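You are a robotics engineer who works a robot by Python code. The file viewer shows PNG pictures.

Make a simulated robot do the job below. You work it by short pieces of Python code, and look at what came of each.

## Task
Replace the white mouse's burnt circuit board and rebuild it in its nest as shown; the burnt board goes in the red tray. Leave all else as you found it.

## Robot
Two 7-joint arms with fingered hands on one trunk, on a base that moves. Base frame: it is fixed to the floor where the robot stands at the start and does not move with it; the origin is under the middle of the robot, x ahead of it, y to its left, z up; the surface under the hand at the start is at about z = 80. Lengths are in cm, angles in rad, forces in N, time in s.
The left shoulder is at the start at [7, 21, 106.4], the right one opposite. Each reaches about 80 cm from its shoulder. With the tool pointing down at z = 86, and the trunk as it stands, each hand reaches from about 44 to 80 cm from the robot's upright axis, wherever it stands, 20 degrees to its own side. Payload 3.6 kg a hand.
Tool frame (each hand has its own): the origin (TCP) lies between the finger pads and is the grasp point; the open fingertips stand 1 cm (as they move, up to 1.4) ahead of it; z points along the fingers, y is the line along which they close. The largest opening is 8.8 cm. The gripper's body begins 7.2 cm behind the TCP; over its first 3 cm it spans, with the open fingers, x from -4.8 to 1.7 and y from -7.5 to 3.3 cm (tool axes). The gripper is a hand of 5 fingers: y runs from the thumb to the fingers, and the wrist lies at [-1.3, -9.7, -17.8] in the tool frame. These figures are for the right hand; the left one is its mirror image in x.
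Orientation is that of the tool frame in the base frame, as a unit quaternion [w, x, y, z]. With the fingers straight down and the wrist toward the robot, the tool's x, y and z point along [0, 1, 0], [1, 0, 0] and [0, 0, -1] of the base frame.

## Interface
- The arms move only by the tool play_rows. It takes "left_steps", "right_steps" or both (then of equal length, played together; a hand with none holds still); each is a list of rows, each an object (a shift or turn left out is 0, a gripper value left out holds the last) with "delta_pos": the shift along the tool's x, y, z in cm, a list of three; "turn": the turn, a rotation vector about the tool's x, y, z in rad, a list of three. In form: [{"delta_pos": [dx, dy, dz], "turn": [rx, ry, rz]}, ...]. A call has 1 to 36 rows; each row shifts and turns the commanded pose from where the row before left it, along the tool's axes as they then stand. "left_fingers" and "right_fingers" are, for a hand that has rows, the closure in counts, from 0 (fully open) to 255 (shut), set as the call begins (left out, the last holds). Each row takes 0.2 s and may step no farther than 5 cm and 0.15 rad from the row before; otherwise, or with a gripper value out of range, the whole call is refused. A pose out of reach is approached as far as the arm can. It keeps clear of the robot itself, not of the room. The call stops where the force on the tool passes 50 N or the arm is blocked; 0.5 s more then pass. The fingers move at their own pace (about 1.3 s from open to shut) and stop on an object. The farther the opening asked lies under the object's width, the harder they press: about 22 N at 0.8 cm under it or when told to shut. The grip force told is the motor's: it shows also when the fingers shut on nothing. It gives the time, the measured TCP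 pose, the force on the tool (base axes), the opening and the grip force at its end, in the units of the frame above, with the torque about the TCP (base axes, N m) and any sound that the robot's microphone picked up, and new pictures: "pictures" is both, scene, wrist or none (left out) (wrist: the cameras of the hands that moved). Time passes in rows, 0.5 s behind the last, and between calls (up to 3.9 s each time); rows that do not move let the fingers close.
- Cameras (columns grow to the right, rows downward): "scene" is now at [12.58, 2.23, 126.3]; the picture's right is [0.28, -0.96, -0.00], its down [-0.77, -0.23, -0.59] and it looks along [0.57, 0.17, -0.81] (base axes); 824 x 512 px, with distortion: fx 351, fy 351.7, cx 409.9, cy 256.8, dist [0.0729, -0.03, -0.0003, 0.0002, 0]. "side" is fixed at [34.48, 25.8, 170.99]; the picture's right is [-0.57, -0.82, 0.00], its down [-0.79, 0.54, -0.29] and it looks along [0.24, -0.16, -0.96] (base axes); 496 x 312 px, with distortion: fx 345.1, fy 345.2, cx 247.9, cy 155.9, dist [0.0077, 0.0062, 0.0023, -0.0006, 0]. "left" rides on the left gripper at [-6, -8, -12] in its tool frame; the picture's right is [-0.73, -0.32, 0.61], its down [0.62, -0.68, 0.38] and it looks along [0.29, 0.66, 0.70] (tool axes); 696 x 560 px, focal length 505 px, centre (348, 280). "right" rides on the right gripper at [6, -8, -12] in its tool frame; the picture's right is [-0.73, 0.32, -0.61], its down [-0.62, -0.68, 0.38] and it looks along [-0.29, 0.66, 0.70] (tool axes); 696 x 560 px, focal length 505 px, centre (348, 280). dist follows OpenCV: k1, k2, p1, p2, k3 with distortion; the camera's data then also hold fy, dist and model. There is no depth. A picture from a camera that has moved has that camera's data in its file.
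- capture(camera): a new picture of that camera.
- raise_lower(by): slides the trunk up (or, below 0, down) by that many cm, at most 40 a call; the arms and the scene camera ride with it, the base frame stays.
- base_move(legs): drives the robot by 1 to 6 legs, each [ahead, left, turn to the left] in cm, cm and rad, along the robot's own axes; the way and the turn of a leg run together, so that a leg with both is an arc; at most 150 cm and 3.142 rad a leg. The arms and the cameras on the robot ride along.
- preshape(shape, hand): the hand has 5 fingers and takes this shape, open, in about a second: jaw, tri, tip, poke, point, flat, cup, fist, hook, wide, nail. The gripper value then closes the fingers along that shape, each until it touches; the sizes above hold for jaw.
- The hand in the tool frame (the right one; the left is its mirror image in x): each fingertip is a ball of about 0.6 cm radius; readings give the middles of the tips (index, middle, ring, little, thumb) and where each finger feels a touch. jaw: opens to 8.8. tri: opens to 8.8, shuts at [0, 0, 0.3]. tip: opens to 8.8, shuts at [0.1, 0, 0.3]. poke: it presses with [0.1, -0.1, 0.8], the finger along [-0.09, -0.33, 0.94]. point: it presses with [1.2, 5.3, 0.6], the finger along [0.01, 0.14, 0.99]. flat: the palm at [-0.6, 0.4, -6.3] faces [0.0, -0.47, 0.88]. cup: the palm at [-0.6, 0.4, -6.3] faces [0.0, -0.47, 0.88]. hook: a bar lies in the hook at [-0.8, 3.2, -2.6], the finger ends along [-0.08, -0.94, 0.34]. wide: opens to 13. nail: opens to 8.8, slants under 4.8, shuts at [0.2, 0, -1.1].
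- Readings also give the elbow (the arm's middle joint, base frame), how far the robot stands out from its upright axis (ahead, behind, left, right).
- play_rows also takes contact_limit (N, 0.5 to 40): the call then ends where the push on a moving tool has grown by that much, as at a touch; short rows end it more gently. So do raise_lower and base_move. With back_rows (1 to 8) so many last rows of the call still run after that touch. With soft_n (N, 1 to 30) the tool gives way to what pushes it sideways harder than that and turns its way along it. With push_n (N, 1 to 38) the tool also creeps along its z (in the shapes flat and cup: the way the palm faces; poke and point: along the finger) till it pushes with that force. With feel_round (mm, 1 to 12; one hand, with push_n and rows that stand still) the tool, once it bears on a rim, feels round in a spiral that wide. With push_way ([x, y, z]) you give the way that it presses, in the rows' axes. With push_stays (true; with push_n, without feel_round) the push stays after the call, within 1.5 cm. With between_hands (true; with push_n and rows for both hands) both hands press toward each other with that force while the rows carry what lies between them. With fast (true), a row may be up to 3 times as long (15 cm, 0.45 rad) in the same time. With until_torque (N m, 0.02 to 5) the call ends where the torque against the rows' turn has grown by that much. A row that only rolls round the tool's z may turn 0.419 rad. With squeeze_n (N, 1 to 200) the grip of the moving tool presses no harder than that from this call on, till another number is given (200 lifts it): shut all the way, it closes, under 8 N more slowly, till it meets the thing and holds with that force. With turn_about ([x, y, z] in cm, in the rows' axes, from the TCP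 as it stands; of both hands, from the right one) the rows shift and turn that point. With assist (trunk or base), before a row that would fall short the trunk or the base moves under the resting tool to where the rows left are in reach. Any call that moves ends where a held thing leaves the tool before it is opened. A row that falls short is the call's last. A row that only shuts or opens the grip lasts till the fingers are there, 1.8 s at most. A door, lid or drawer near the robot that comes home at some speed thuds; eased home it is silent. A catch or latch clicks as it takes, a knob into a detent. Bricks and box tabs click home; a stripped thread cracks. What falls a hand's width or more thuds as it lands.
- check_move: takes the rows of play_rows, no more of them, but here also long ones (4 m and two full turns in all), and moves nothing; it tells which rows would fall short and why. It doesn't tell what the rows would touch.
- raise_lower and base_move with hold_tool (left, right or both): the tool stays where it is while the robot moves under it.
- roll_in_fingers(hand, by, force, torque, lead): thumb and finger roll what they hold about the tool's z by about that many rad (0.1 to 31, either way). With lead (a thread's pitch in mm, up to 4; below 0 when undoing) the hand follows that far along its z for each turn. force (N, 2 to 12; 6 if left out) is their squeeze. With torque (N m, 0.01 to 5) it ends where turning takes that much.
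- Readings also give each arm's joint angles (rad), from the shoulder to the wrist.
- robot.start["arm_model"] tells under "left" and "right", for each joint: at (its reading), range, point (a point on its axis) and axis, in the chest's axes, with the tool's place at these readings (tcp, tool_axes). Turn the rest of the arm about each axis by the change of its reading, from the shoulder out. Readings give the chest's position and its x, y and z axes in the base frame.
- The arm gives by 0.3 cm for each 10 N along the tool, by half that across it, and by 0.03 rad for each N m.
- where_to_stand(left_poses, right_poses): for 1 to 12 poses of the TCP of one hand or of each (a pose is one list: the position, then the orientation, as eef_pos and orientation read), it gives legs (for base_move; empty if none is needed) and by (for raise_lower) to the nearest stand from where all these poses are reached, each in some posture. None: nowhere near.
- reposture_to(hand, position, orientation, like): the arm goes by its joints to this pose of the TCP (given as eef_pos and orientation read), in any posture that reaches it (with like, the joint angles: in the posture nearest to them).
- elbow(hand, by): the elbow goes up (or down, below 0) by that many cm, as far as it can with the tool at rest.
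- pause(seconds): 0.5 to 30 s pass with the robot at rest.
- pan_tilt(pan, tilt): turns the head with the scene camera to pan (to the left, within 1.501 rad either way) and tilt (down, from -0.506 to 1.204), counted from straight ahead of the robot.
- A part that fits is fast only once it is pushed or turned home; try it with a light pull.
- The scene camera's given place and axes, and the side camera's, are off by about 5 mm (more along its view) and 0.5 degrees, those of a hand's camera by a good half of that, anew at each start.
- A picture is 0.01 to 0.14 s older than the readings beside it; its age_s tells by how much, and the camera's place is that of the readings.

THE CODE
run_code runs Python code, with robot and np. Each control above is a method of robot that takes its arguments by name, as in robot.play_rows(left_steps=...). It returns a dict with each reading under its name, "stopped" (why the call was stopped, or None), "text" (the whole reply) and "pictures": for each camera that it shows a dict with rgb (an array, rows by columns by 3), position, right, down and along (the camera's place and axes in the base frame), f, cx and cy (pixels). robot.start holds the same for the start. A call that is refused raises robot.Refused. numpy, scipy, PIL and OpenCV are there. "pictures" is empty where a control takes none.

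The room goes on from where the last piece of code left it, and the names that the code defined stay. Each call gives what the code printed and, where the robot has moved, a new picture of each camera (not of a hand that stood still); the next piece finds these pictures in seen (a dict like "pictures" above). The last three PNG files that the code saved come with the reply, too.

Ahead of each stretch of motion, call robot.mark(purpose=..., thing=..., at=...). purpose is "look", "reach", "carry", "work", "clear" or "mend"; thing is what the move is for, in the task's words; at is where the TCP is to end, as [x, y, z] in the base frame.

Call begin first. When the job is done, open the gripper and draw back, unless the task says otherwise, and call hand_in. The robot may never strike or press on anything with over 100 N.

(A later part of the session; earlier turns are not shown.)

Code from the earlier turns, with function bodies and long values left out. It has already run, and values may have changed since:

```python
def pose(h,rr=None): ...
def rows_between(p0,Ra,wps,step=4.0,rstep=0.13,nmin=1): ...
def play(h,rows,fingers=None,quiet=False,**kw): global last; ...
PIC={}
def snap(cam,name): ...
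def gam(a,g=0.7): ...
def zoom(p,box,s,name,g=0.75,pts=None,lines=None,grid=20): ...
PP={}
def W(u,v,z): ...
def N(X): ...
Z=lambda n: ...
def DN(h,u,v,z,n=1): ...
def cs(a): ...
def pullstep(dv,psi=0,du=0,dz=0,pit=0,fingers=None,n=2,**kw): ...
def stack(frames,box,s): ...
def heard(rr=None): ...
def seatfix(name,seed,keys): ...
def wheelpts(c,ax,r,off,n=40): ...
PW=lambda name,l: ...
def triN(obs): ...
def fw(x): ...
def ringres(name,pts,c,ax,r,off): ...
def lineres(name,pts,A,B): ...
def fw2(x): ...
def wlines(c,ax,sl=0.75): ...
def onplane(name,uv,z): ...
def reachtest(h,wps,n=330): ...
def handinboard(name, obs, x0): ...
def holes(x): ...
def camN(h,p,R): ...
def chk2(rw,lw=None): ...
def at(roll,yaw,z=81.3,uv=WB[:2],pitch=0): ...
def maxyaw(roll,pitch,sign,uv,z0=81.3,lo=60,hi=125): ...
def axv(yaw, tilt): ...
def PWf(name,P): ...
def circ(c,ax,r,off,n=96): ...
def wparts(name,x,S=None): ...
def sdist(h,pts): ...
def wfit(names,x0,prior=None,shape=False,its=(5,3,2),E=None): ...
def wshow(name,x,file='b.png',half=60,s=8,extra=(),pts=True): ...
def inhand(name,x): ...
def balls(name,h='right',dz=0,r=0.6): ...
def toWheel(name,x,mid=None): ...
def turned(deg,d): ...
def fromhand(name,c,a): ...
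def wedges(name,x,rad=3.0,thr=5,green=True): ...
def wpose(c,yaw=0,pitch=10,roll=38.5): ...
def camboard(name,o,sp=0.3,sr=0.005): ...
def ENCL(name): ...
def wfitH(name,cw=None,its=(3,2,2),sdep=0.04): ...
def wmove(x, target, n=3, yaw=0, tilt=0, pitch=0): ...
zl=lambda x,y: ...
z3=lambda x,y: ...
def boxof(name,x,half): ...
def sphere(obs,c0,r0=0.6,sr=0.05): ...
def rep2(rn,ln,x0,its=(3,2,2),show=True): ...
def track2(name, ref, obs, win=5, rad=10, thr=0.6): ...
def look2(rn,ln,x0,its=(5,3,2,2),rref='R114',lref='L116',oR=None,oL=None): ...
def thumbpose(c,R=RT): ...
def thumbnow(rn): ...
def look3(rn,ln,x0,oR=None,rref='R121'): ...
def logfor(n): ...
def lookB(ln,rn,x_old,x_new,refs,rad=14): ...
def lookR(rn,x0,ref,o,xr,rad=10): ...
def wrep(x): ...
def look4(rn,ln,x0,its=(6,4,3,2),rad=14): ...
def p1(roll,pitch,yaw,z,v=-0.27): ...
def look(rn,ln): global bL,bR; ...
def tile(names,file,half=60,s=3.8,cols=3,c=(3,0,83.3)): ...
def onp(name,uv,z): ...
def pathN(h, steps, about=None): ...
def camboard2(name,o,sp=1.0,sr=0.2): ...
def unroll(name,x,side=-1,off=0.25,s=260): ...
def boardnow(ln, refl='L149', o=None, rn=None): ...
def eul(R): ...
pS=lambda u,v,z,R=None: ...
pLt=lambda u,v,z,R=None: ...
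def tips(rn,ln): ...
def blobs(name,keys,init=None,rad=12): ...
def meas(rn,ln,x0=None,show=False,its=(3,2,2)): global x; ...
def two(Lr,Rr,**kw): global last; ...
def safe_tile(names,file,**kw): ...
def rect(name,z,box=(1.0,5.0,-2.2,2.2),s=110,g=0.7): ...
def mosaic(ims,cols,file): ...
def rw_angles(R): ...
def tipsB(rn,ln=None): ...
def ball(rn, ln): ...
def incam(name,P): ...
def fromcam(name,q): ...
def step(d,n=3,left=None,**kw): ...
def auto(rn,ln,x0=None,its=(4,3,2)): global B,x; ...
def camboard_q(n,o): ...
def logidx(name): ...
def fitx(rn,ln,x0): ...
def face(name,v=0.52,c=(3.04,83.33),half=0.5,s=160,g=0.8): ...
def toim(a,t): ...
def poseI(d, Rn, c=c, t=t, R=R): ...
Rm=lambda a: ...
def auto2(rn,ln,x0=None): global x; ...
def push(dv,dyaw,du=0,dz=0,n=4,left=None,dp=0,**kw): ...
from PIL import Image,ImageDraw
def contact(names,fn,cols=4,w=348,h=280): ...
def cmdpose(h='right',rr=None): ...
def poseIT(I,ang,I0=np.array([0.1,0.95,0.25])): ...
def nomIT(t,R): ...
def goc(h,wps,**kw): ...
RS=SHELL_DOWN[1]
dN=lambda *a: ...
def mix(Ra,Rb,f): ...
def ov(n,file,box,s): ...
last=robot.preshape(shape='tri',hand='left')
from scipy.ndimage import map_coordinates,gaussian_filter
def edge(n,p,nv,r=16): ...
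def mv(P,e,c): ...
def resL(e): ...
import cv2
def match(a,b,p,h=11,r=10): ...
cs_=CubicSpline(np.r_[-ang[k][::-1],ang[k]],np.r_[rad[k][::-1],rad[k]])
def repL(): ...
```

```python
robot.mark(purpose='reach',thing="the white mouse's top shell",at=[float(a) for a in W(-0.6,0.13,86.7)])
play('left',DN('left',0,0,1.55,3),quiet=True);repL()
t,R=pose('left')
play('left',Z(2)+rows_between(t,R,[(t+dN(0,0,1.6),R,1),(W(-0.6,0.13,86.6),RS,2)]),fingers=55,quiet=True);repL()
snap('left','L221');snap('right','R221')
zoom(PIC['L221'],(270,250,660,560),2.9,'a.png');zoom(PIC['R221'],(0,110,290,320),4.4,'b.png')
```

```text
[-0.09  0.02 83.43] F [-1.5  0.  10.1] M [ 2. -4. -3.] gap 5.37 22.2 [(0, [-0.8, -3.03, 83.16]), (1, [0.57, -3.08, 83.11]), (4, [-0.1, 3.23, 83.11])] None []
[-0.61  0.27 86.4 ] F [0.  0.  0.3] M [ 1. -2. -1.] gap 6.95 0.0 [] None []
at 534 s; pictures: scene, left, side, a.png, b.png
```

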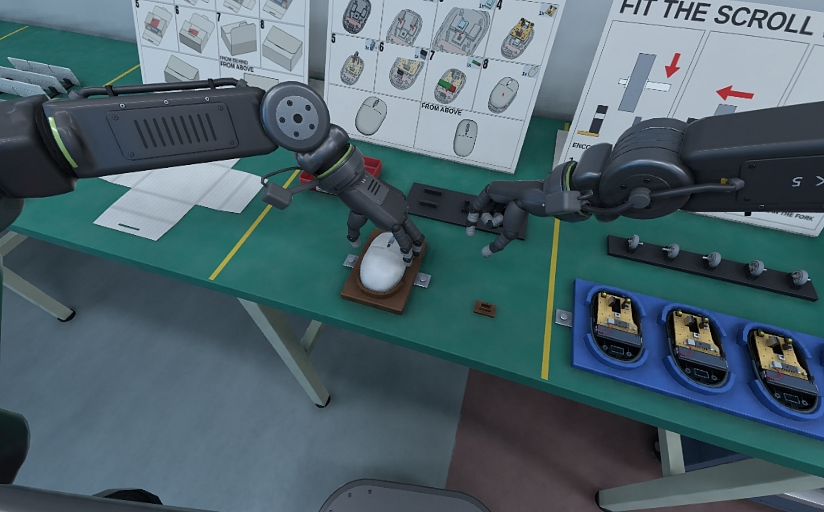

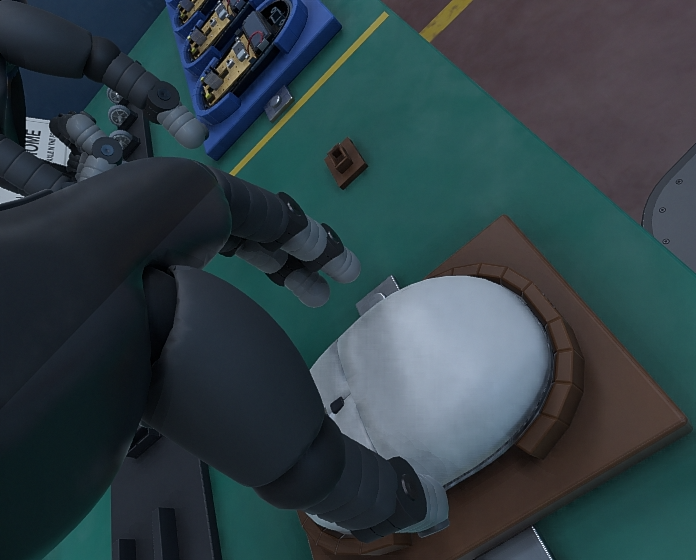

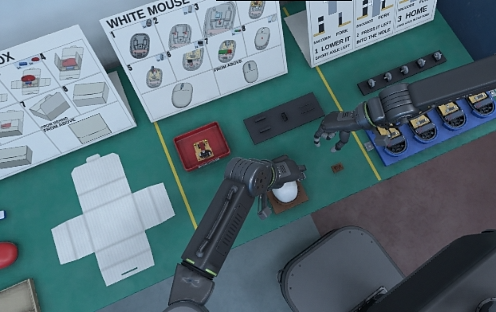

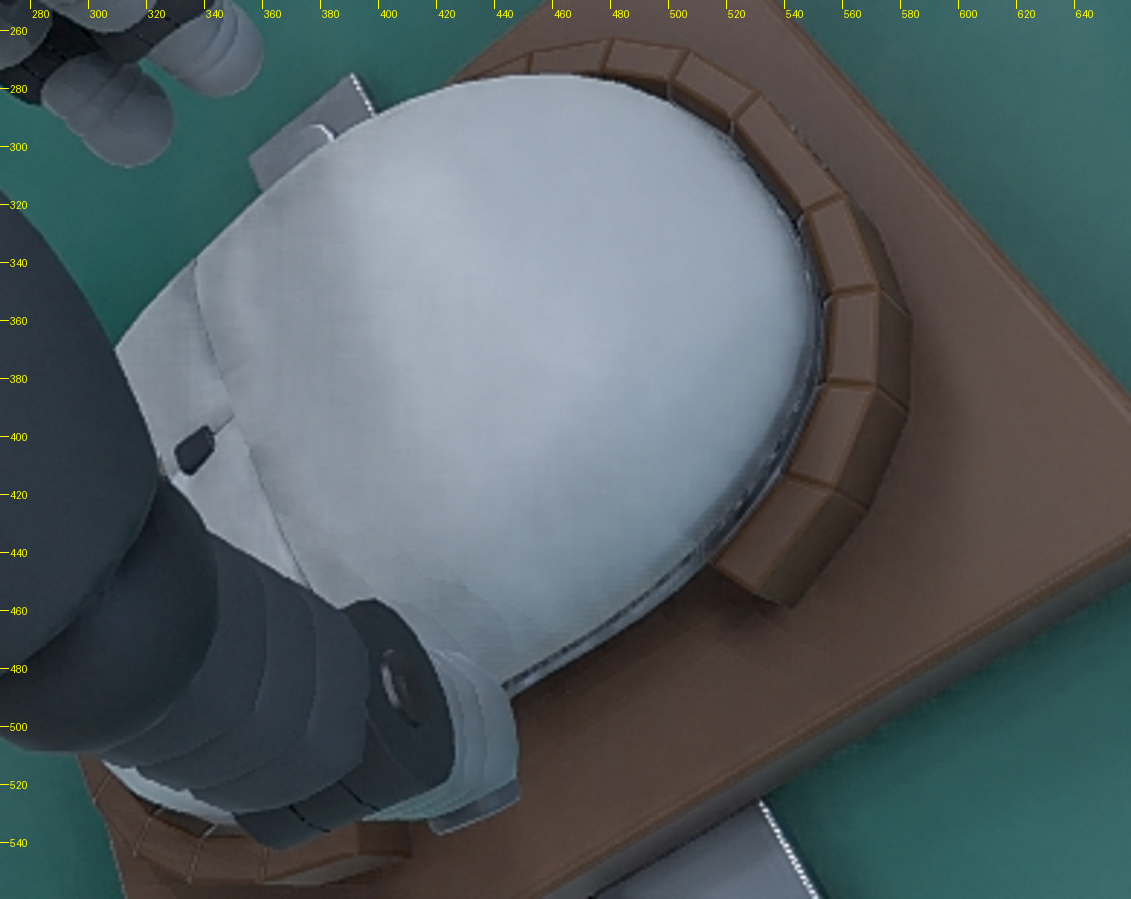

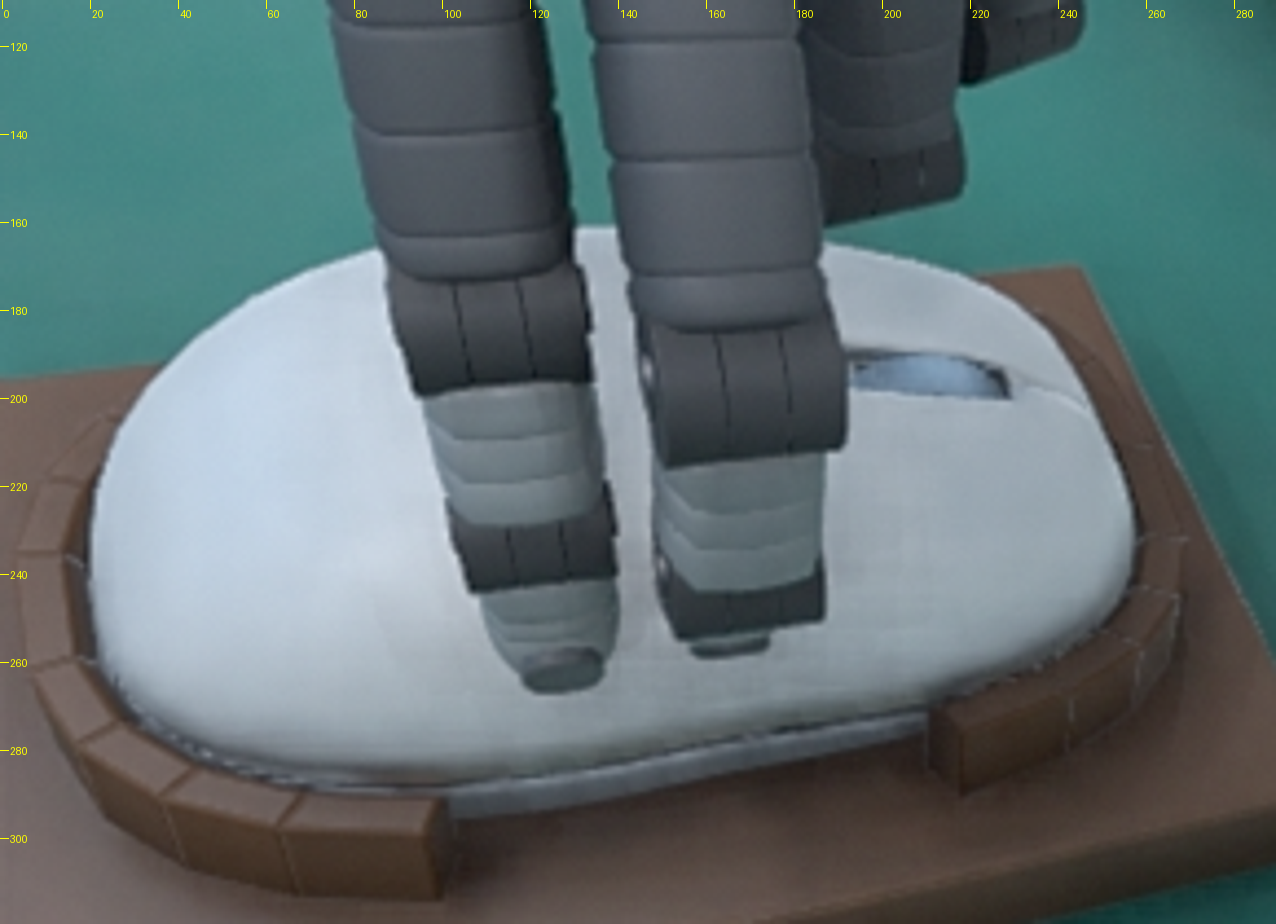

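```python
PP['R221']=np.zeros(6)
a=onp('R221',(134,161),85);b=onp('R221',(134,161),84);dv,dz=(b-a)[1:];n_=np.array([-dz,dv]);n_/=np.linalg.norm(n_);c=n_@(a[1:]-[0.15,82.8])
print('dome top about',82.8+np.sqrt(c**2-(3.07*n_[0])**2)/abs(n_[1]),a)
t,R=pose('left')
robot.mark(purpose='work',thing="the white mouse's top shell",at=[float(a) for a in W(-0.6,0.13,85.9)])
play('left',DN('left',0,-0.13,0.25,2)+Z(3),fingers=255,quiet=True);repL();print(last['left_fingertips'])
play('left',Z(14),push_n=30,quiet=True);repL()
snap('left','L222');snap('right','R222')
zoom(PIC['L222'],(270,250,660,560),2.9,'a.png');zoom(PIC['R222'],(0,110,290,320),4.4,'b.png')
```

```text
dome top about 85.75539637621108 [ 0.23  2.2  85.  ]
[-0.66  0.3  86.51] F [-0.2  0.1 -0.2] M [ 5. -2.  0.] gap 3.2 0.0 [] None []
[[-0.69, 2.28, 0.42], [0.67, 1.9, 0.33], [2.11, -0.67, -4.63], [3.0, -0.71, -5.2], [0.02, -2.15, 0.22]]
[-0.65  0.5  86.11] F [-1.5  8.3 25.9] M [38.  5.  1.] gap 0.03 22.2 [(4, [-0.64, 1.19, 85.4])] None []
at 540 s; pictures: scene, left, side, a.png, b.png
```

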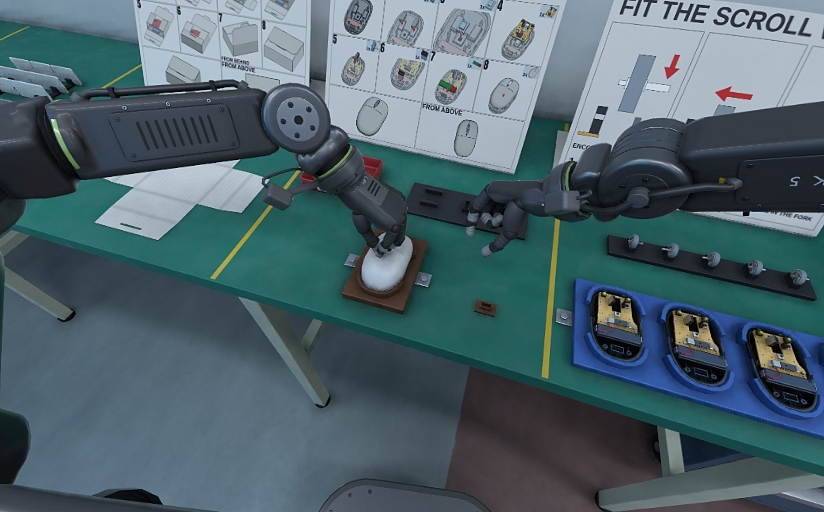

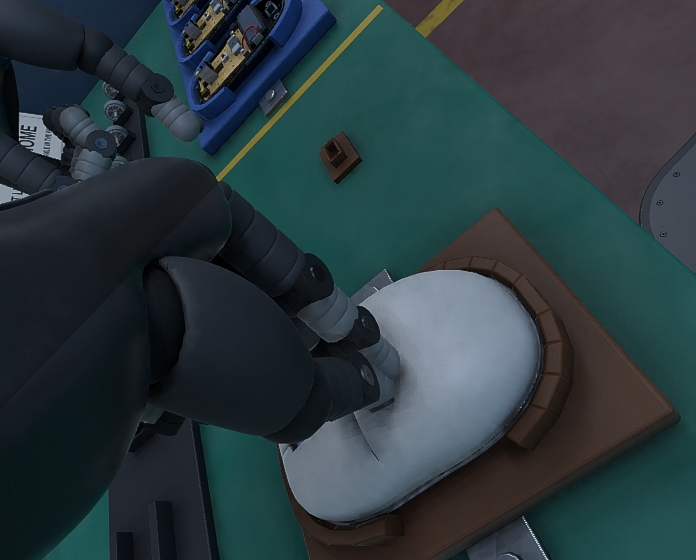

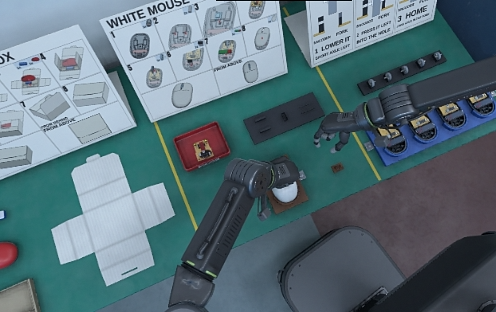

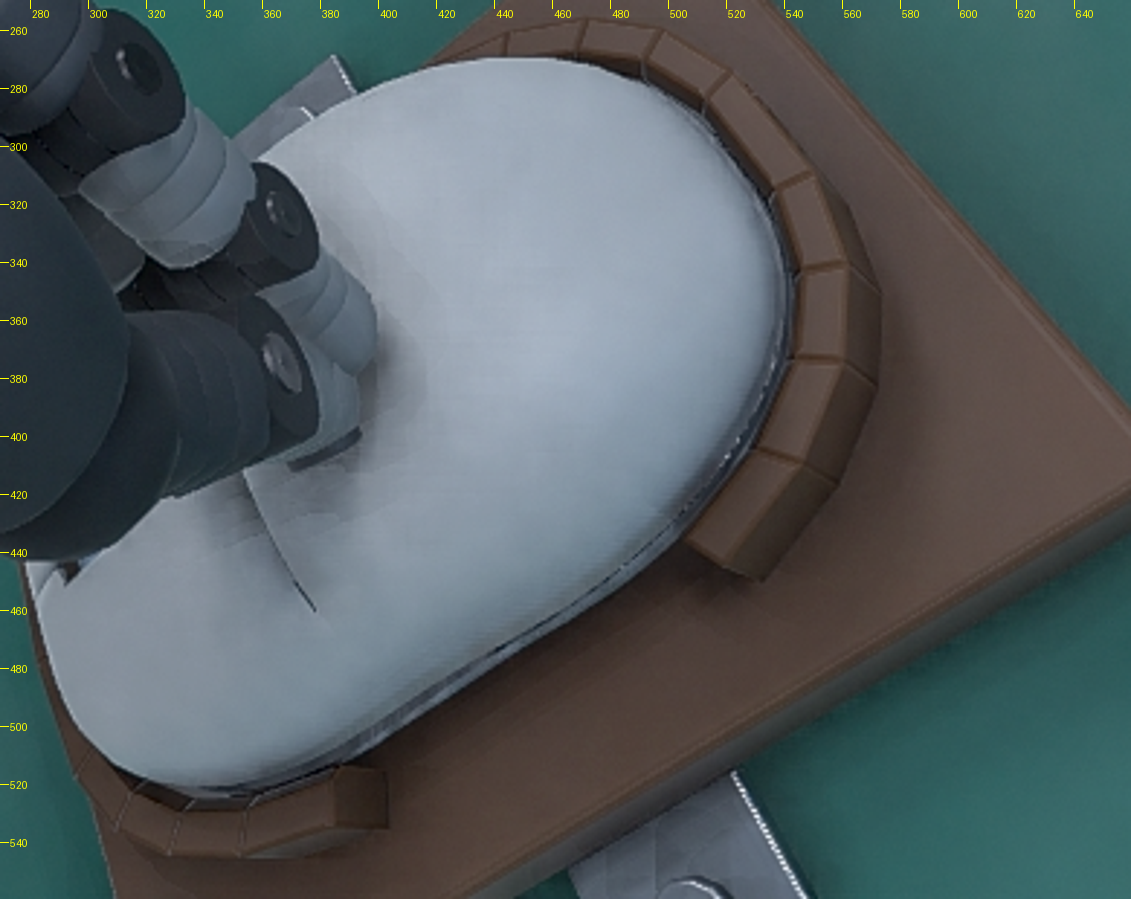

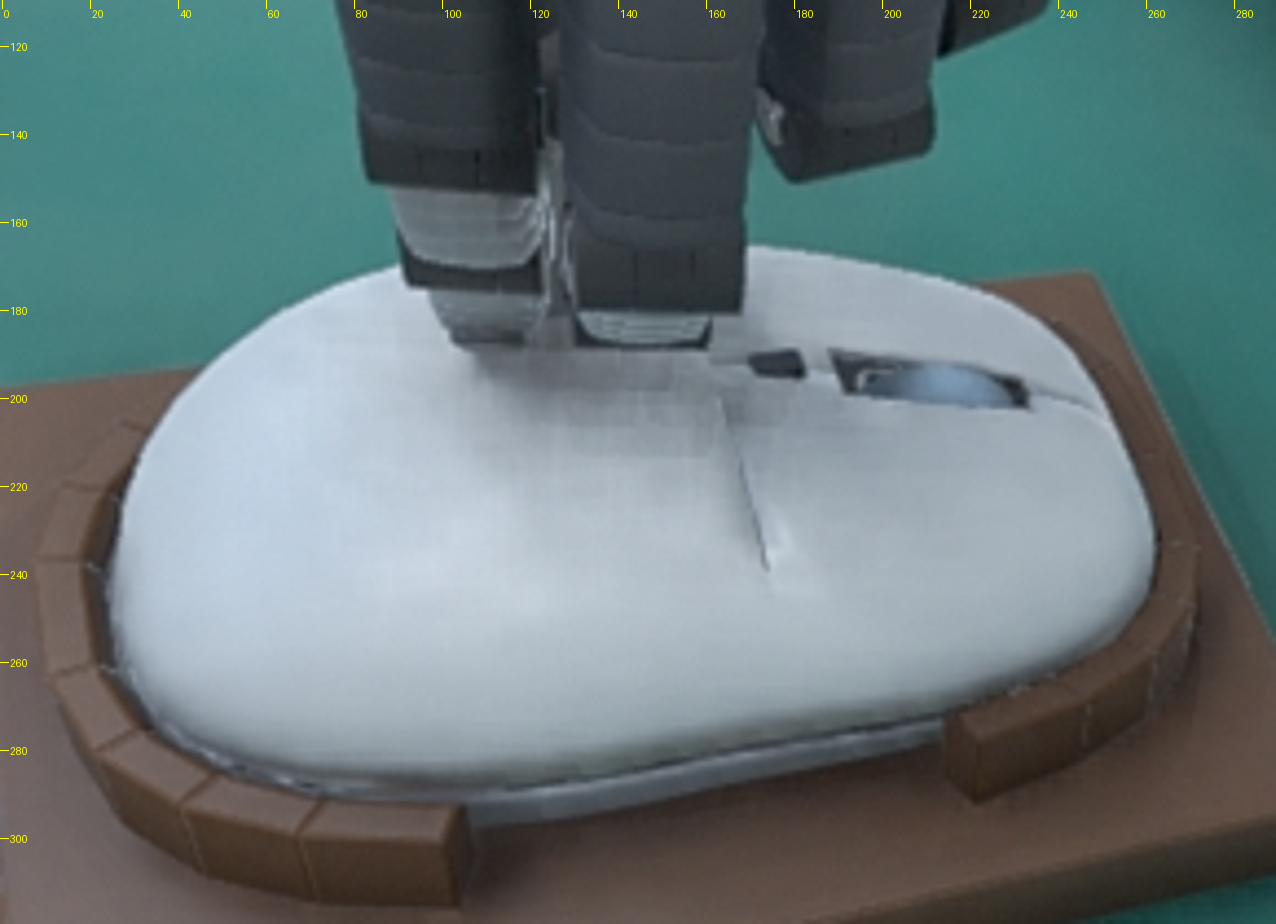

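```python
play('left',DN('left',0.25,0.1,-0.7,6)+Z(2),quiet=True);repL()
snap('left','L223');snap('right','R223')
zoom(PIC['L223'],(260,240,650,560),2.9,'a.png');zoom(PIC['R223'],(0,110,290,320),4.4,'b.png')
```

```text
[-0.6   0.55 86.08] F [-6.5 15.5 43.6] M [49. 12.  2.] gap 0.03 22.4 [(4, [-0.68, 1.2, 85.29])] None []
at 541 s; pictures: scene, side, a.png, b.png
```

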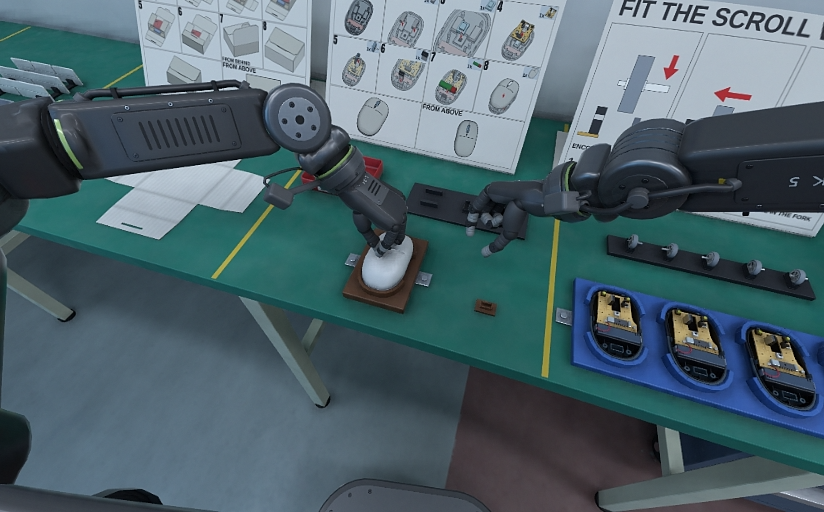

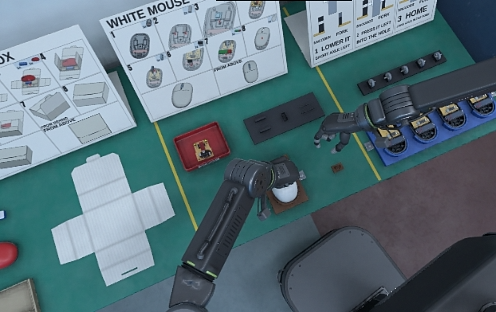

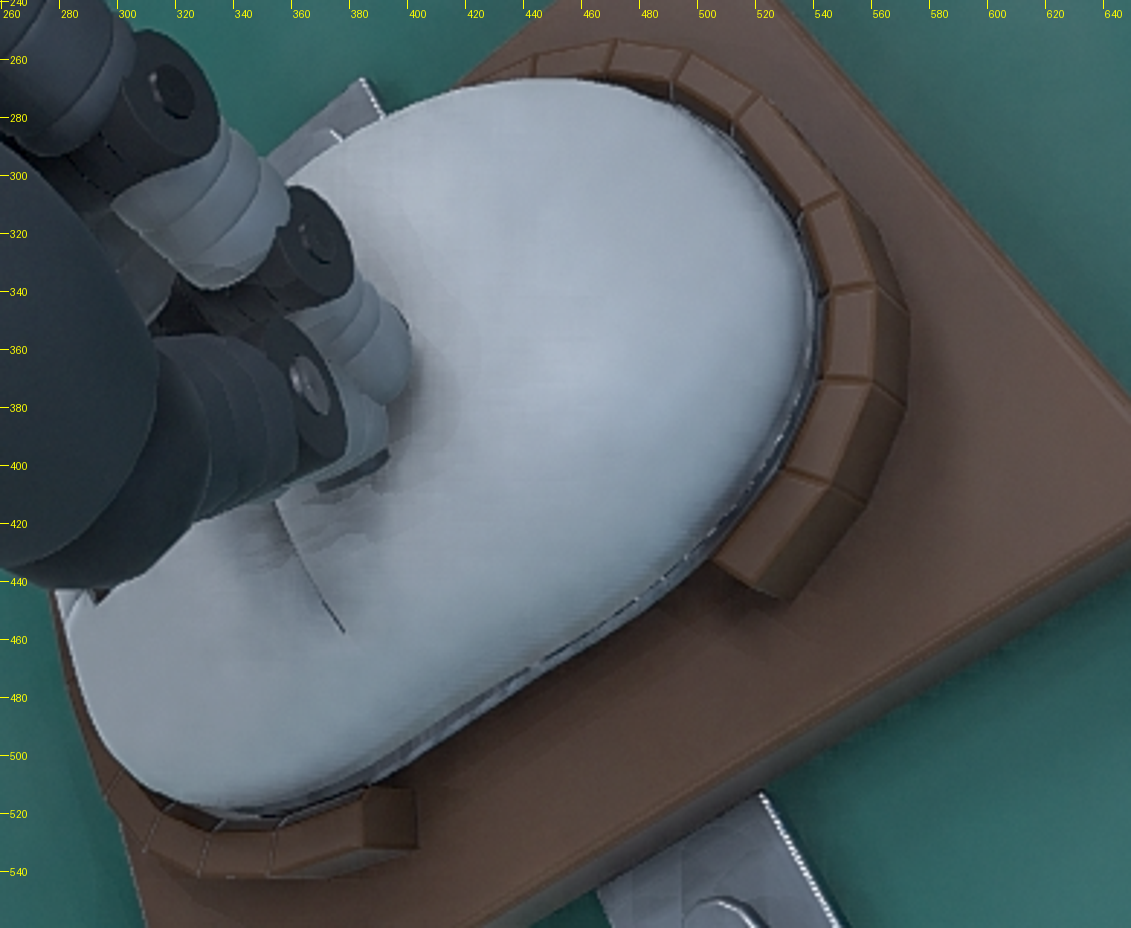

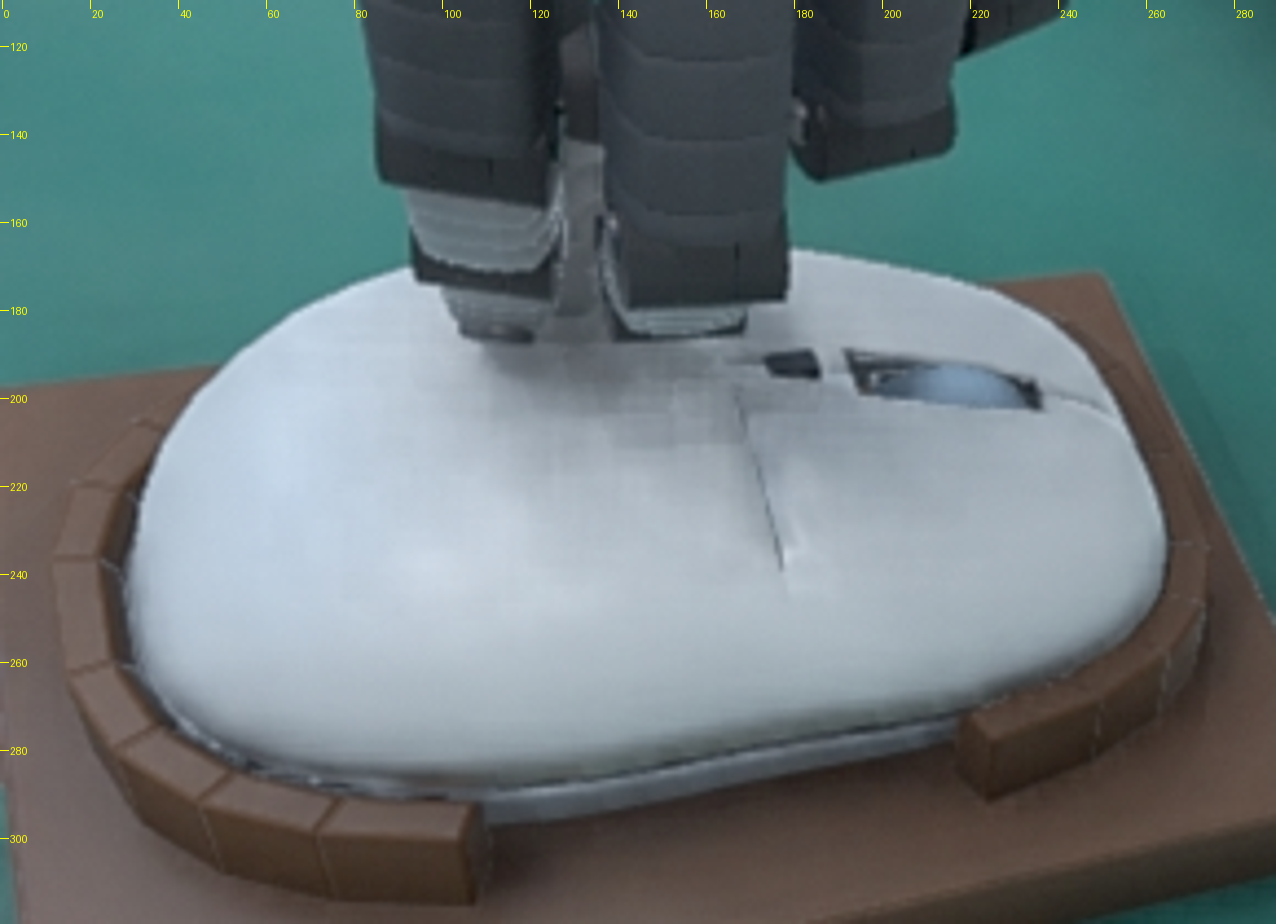

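```python
def strip(n,side,s=95,zr=(81.9,83.6),ur=(-5.0,5.0),g=0.6,dv=0):
    # the side of the mouse unrolled onto the wall through its outline
    a=np.linspace(0.12,np.pi-0.12,600);P=np.c_[cs_(a)*np.cos(a),side*cs_(a)*np.sin(a)+dv]
    L=np.r_[0,np.cumsum(np.linalg.norm(np.diff(P,axis=0),axis=1))];l=np.arange(0,L[-1],1/s);X=np.interp(l,L,P[:,0]);Y=np.interp(l,L,P[:,1])
    zs=np.arange(zr[1],zr[0],-1/s);Zz,XX=np.meshgrid(zs,X,indexing='ij');_,YY=np.meshgrid(zs,Y,indexing='ij')
    uv=PWf(n,np.c_[XX.ravel(),YY.ravel(),Zz.ravel()]).astype(np.float32)
    im=Image.fromarray(cv2.remap(gam(PIC[n]['rgb'],g),uv[:,0].reshape(Zz.shape),uv[:,1].reshape(Zz.shape),cv2.INTER_CUBIC));d=ImageDraw.Draw(im);d.text((3,3),n,fill=(255,0,0))
    for u in range(-5,5): 
        k=np.argmin(abs(X-u));d.text((k,12),str(u),fill=(255,0,0))
    return im
for n in ['L1','L2','L3','L221','L222','L223','L217','R221','R222','R223','R217']:
    if n not in PP: PP[n]=np.zeros(6)
mosaic([strip(n,1,dv=d_) for n,d_ in [('L1',0),('L2',0),('L15',.15),('L221',.15),('L222',.15),('L223',.15)]],1,'a.png')
zoom(PIC['L223'],(270,420,510,550),5.5,'b.png',g=0.6)
zoom(PIC['L1'],(400,260,620,390),6,'c.png',g=0.6)
```

```text
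at 541 s; pictures: a.png, b.png, c.png
```

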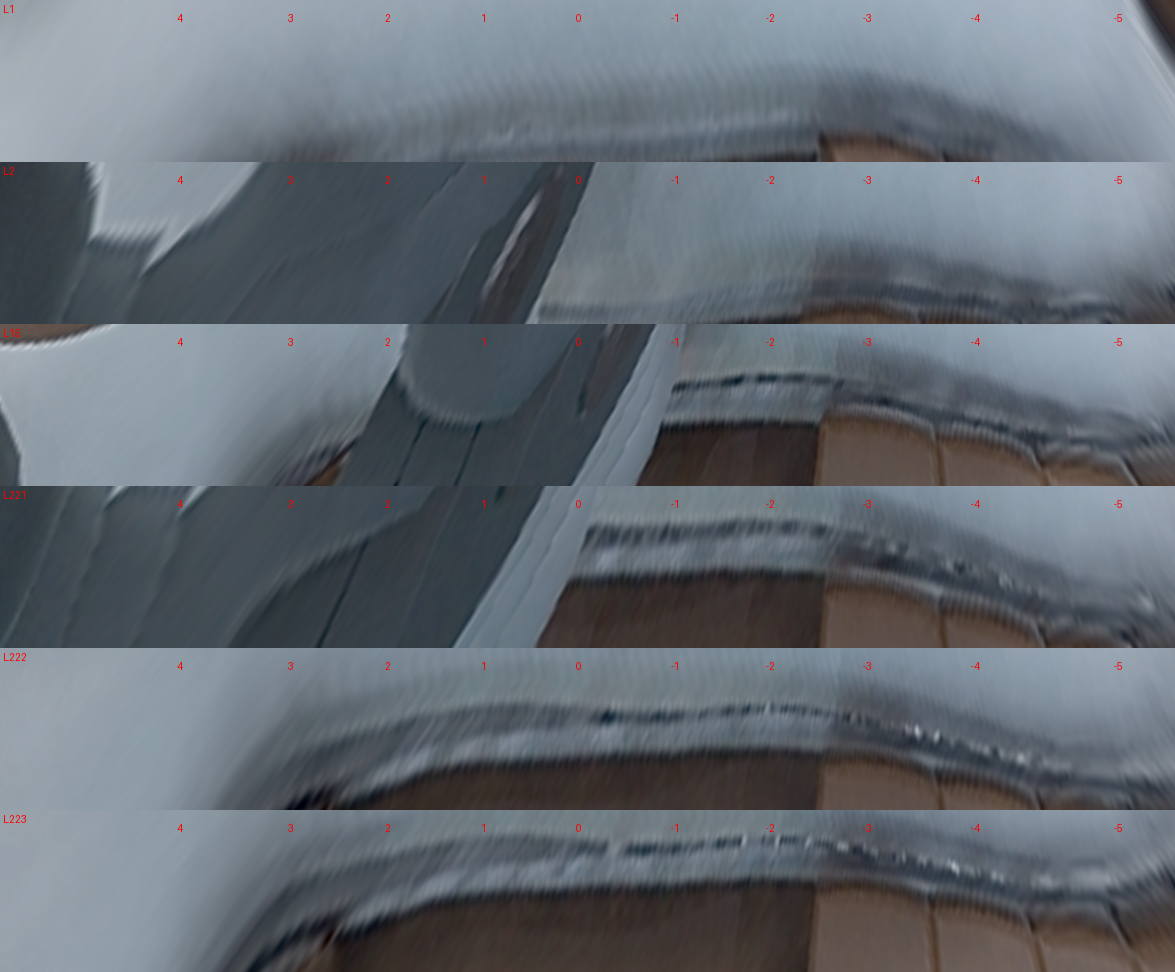

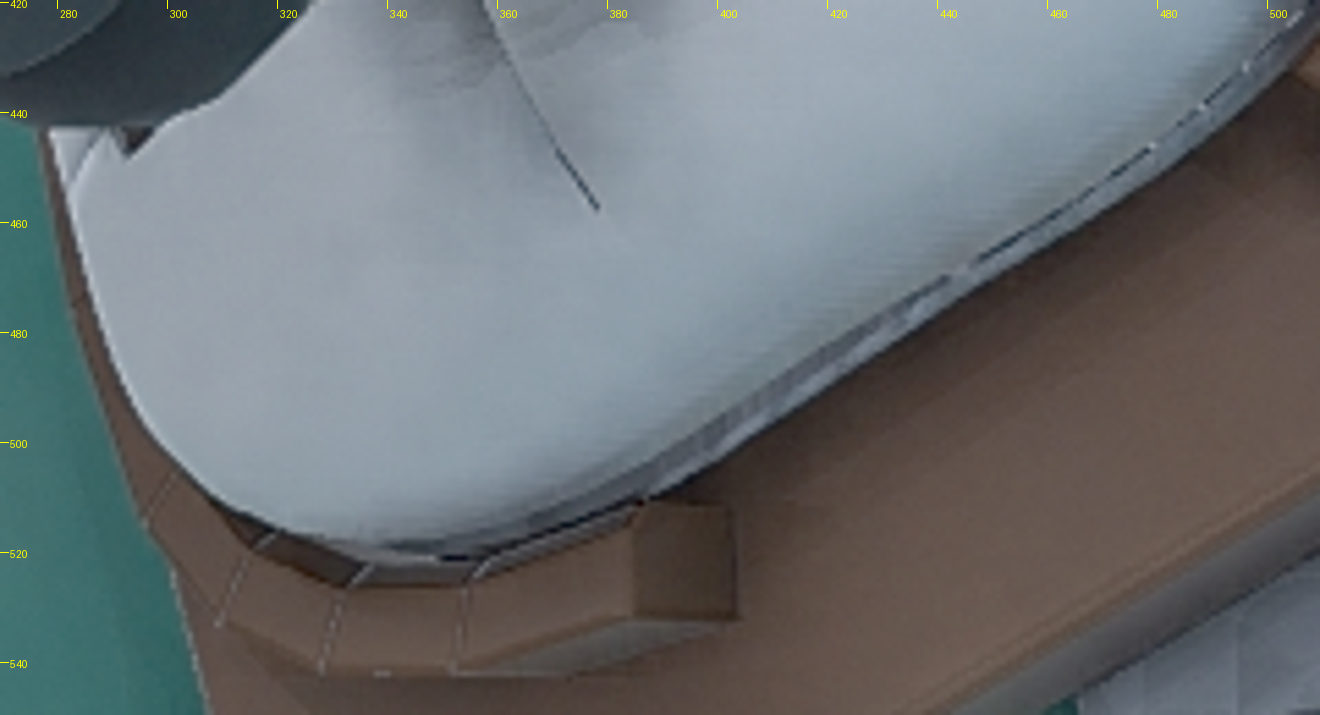

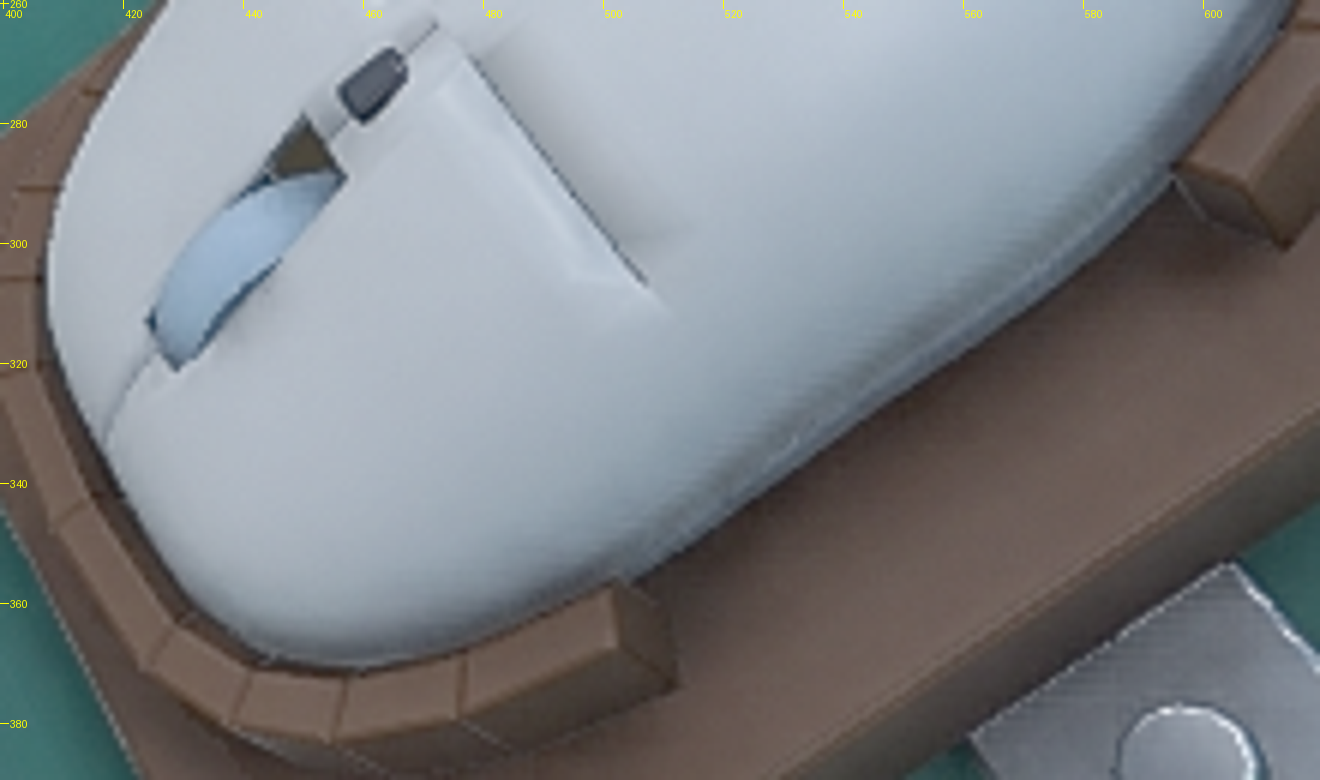

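```python
zoom(PIC['R1'],(200,0,640,220),3,'a.png')
zoom(PIC['L19'],(0,20,200,200),5,'b.png')
snap('scene','S21');zoom(PIC['S21'],(320,0,570,170),5,'c.png')
```

```text
at 541 s; pictures: a.png, b.png, c.png
```

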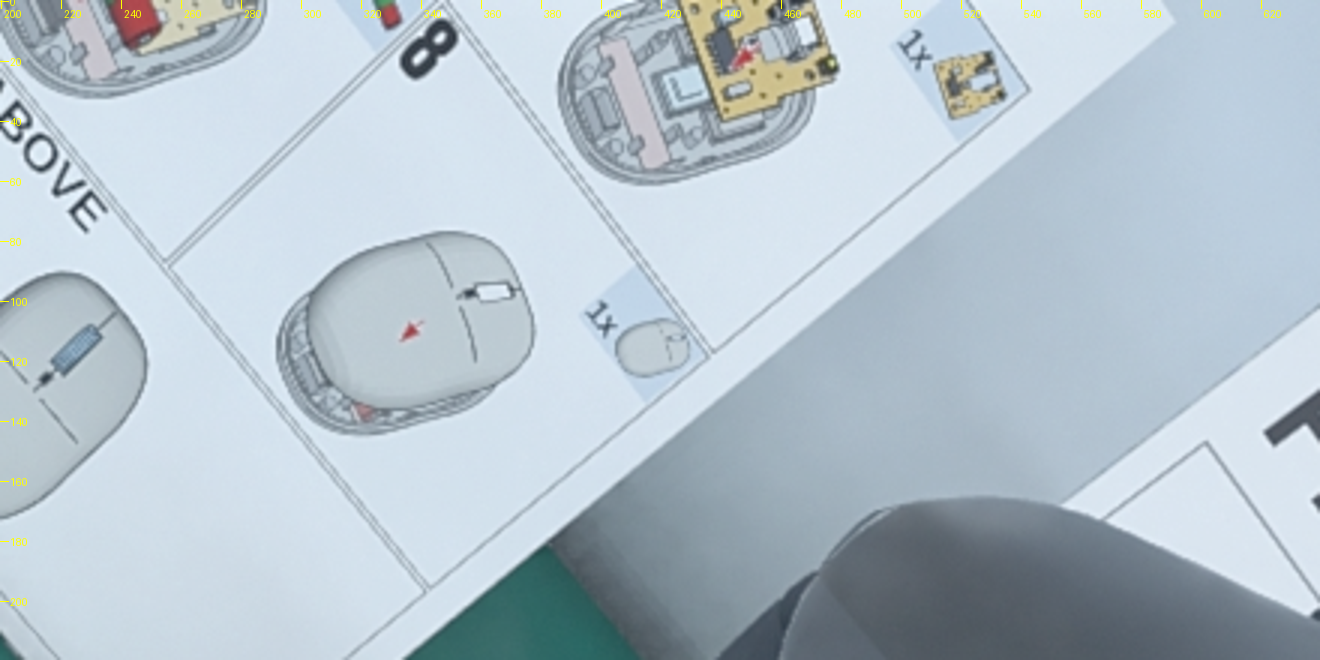

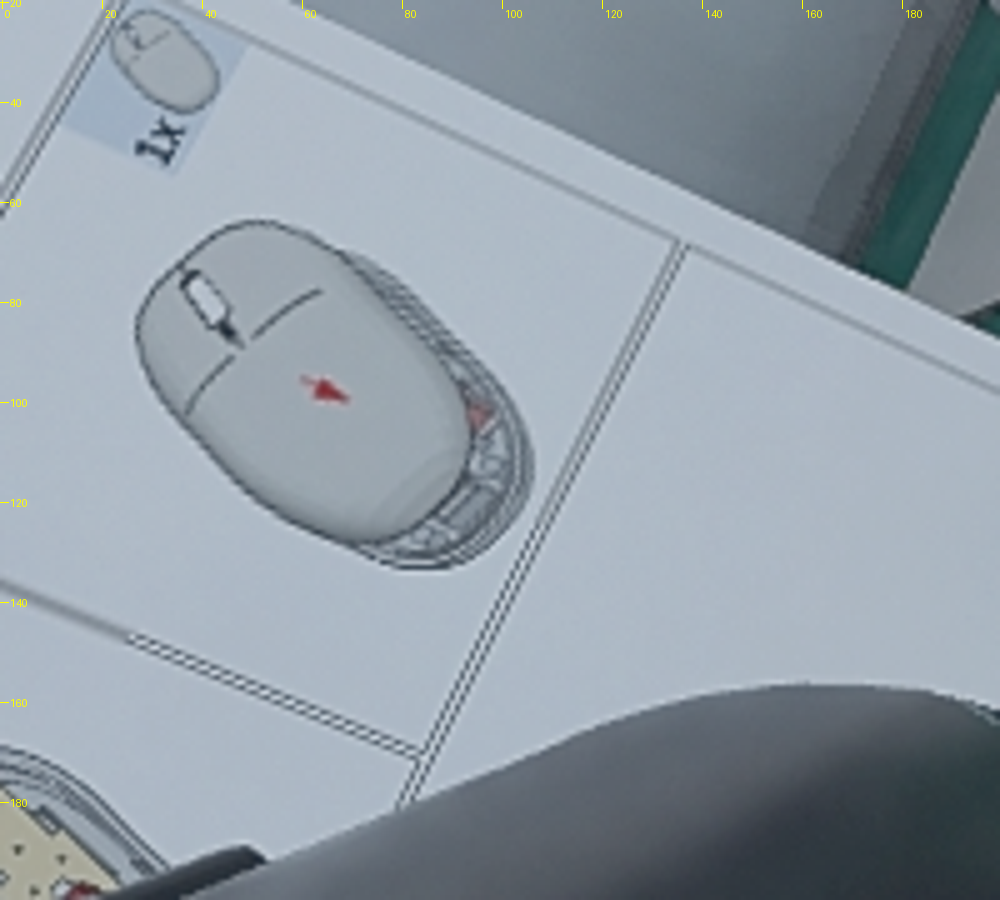

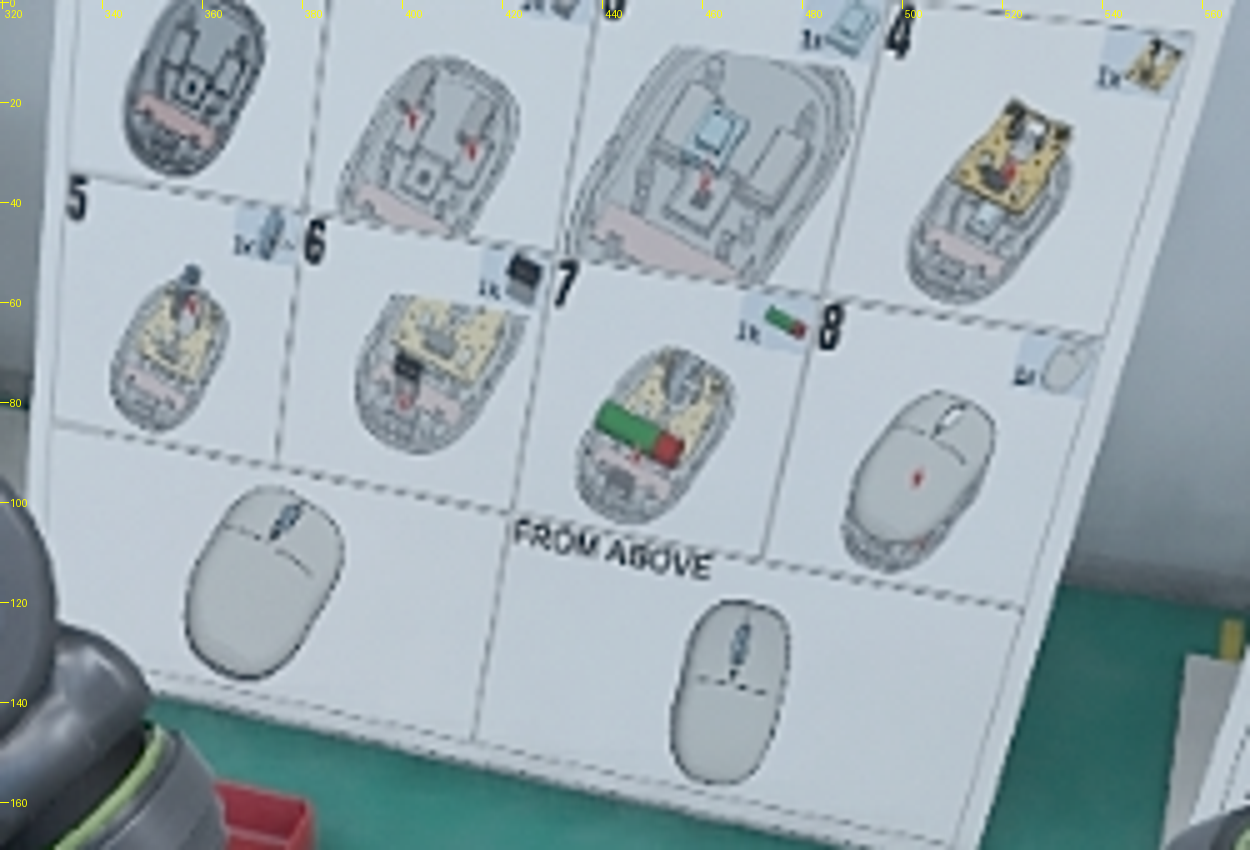

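```python
def regist(a,b,boxes):
    A=cv2.cvtColor(PIC[a]['rgb'],cv2.COLOR_RGB2GRAY).astype(np.float32);B=cv2.cvtColor(PIC[b]['rgb'],cv2.COLOR_RGB2GRAY).astype(np.float32)
    P=[];Q=[]
    for p in boxes:
        try:
            dd,sc=match(a,b,p,h=10,r=12)
            if sc>0.8: P.append(p);Q.append(np.array(p)+dd)
        except Exception: pass
    M,inl=cv2.estimateAffinePartial2D(np.array(P,np.float32),np.array(Q,np.float32),ransacReprojThreshold=0.8)
    res=(np.array(P)@M[:,:2].T+M[:,2]-np.array(Q));print(b,len(P),int(inl.sum()),np.abs(res[inl[:,0]>0]).mean().round(2))
    return cv2.warpAffine(PIC[b]['rgb'],M,(696,560),flags=cv2.INTER_CUBIC|cv2.WARP_INVERSE_MAP)
ptsR=[(244,178),(298,298),(216,284),(98,304),(64,300),(241,274),(177,350),(163,372),(203,368),(25,364),(352,195),(310,124),(420,100)]
WR={n:regist('R221',n,ptsR) for n in ['R212','R216','R217','R219','R221','R222','R223']}
ims=[]
for n in ['R212','R221','R222','R223']:
    im=Image.fromarray(gam(WR[n],0.7)).crop((5,225,275,305)).resize((1350,400),Image.BICUBIC);ImageDraw.Draw(im).text((3,3),n,fill=(255,0,0));ims.append(im)
mosaic(ims,1,'a.png')
ims=[]
for n in ['R221','R222','R223']:
    im=Image.fromarray(gam(WR[n],0.9)).crop((150,160,270,250)).resize((720,540),Image.BICUBIC);ImageDraw.Draw(im).text((3,3),n,fill=(255,0,0));ims.append(im)
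mosaic(ims,2,'b.png')
def edgeI(I,p,nv,r=5):
    g=gaussian_filter(I[...,0].astype(float)*0.5+I[...,2]*0.5,0.6);ts=np.arange(-r,r,0.05)
    v=map_coordinates(g,[p[1]+ts*nv[1],p[0]+ts*nv[0]],order=3);d=-np.gradient(v);return ts[np.argmax(d)]
for nm,p,nv_ in [('tail',(20,240),(-1,0)),('rear top',(55,179),(-0.55,-0.83)),('rear top2',(75,168),(-0.35,-0.94)),('front top',(215,171),(0.3,-0.95)),('nose top',(238,183),(0.7,-0.7)),('nose',(257,232),(1,0)),('nose low',(240,259),(0.5,0.86)),('tail low',(40,276),(-0.55,0.83))]:
    print(nm,[round(float(edgeI(WR[n],np.array(p,float),np.array(nv_))),2) for n in ['R216','R217','R219','R221','R222','R223']])
```

```text
R212 11 8 0.1
R216 13 12 0.16
R217 12 10 0.14
R219 11 9 0.15
R221 13 13 0.02
R222 13 8 0.22
R223 13 7 0.26
tail [-0.0, -1.7, -0.65, -0.4, -1.35, 0.05]
rear top [-0.25, -1.2, -1.05, 0.4, -1.55, -1.25]
rear top2 [-2.05, -2.5, -2.3, -1.2, -2.65, -2.45]
front top [3.75, -1.6, 0.6, -0.1, -1.2, -1.1]
nose top [-1.95, -1.3, -1.35, -1.6, -1.6, -1.75]
nose [-0.15, 1.1, 1.45, 0.1, 1.7, 1.8]
nose low [-5.0, -4.35, -4.55, -4.65, -3.65, -3.15]
tail low [0.1, 2.3, 2.1, 2.4, 2.05, 2.0]
at 541 s; pictures: a.png, b.png
```

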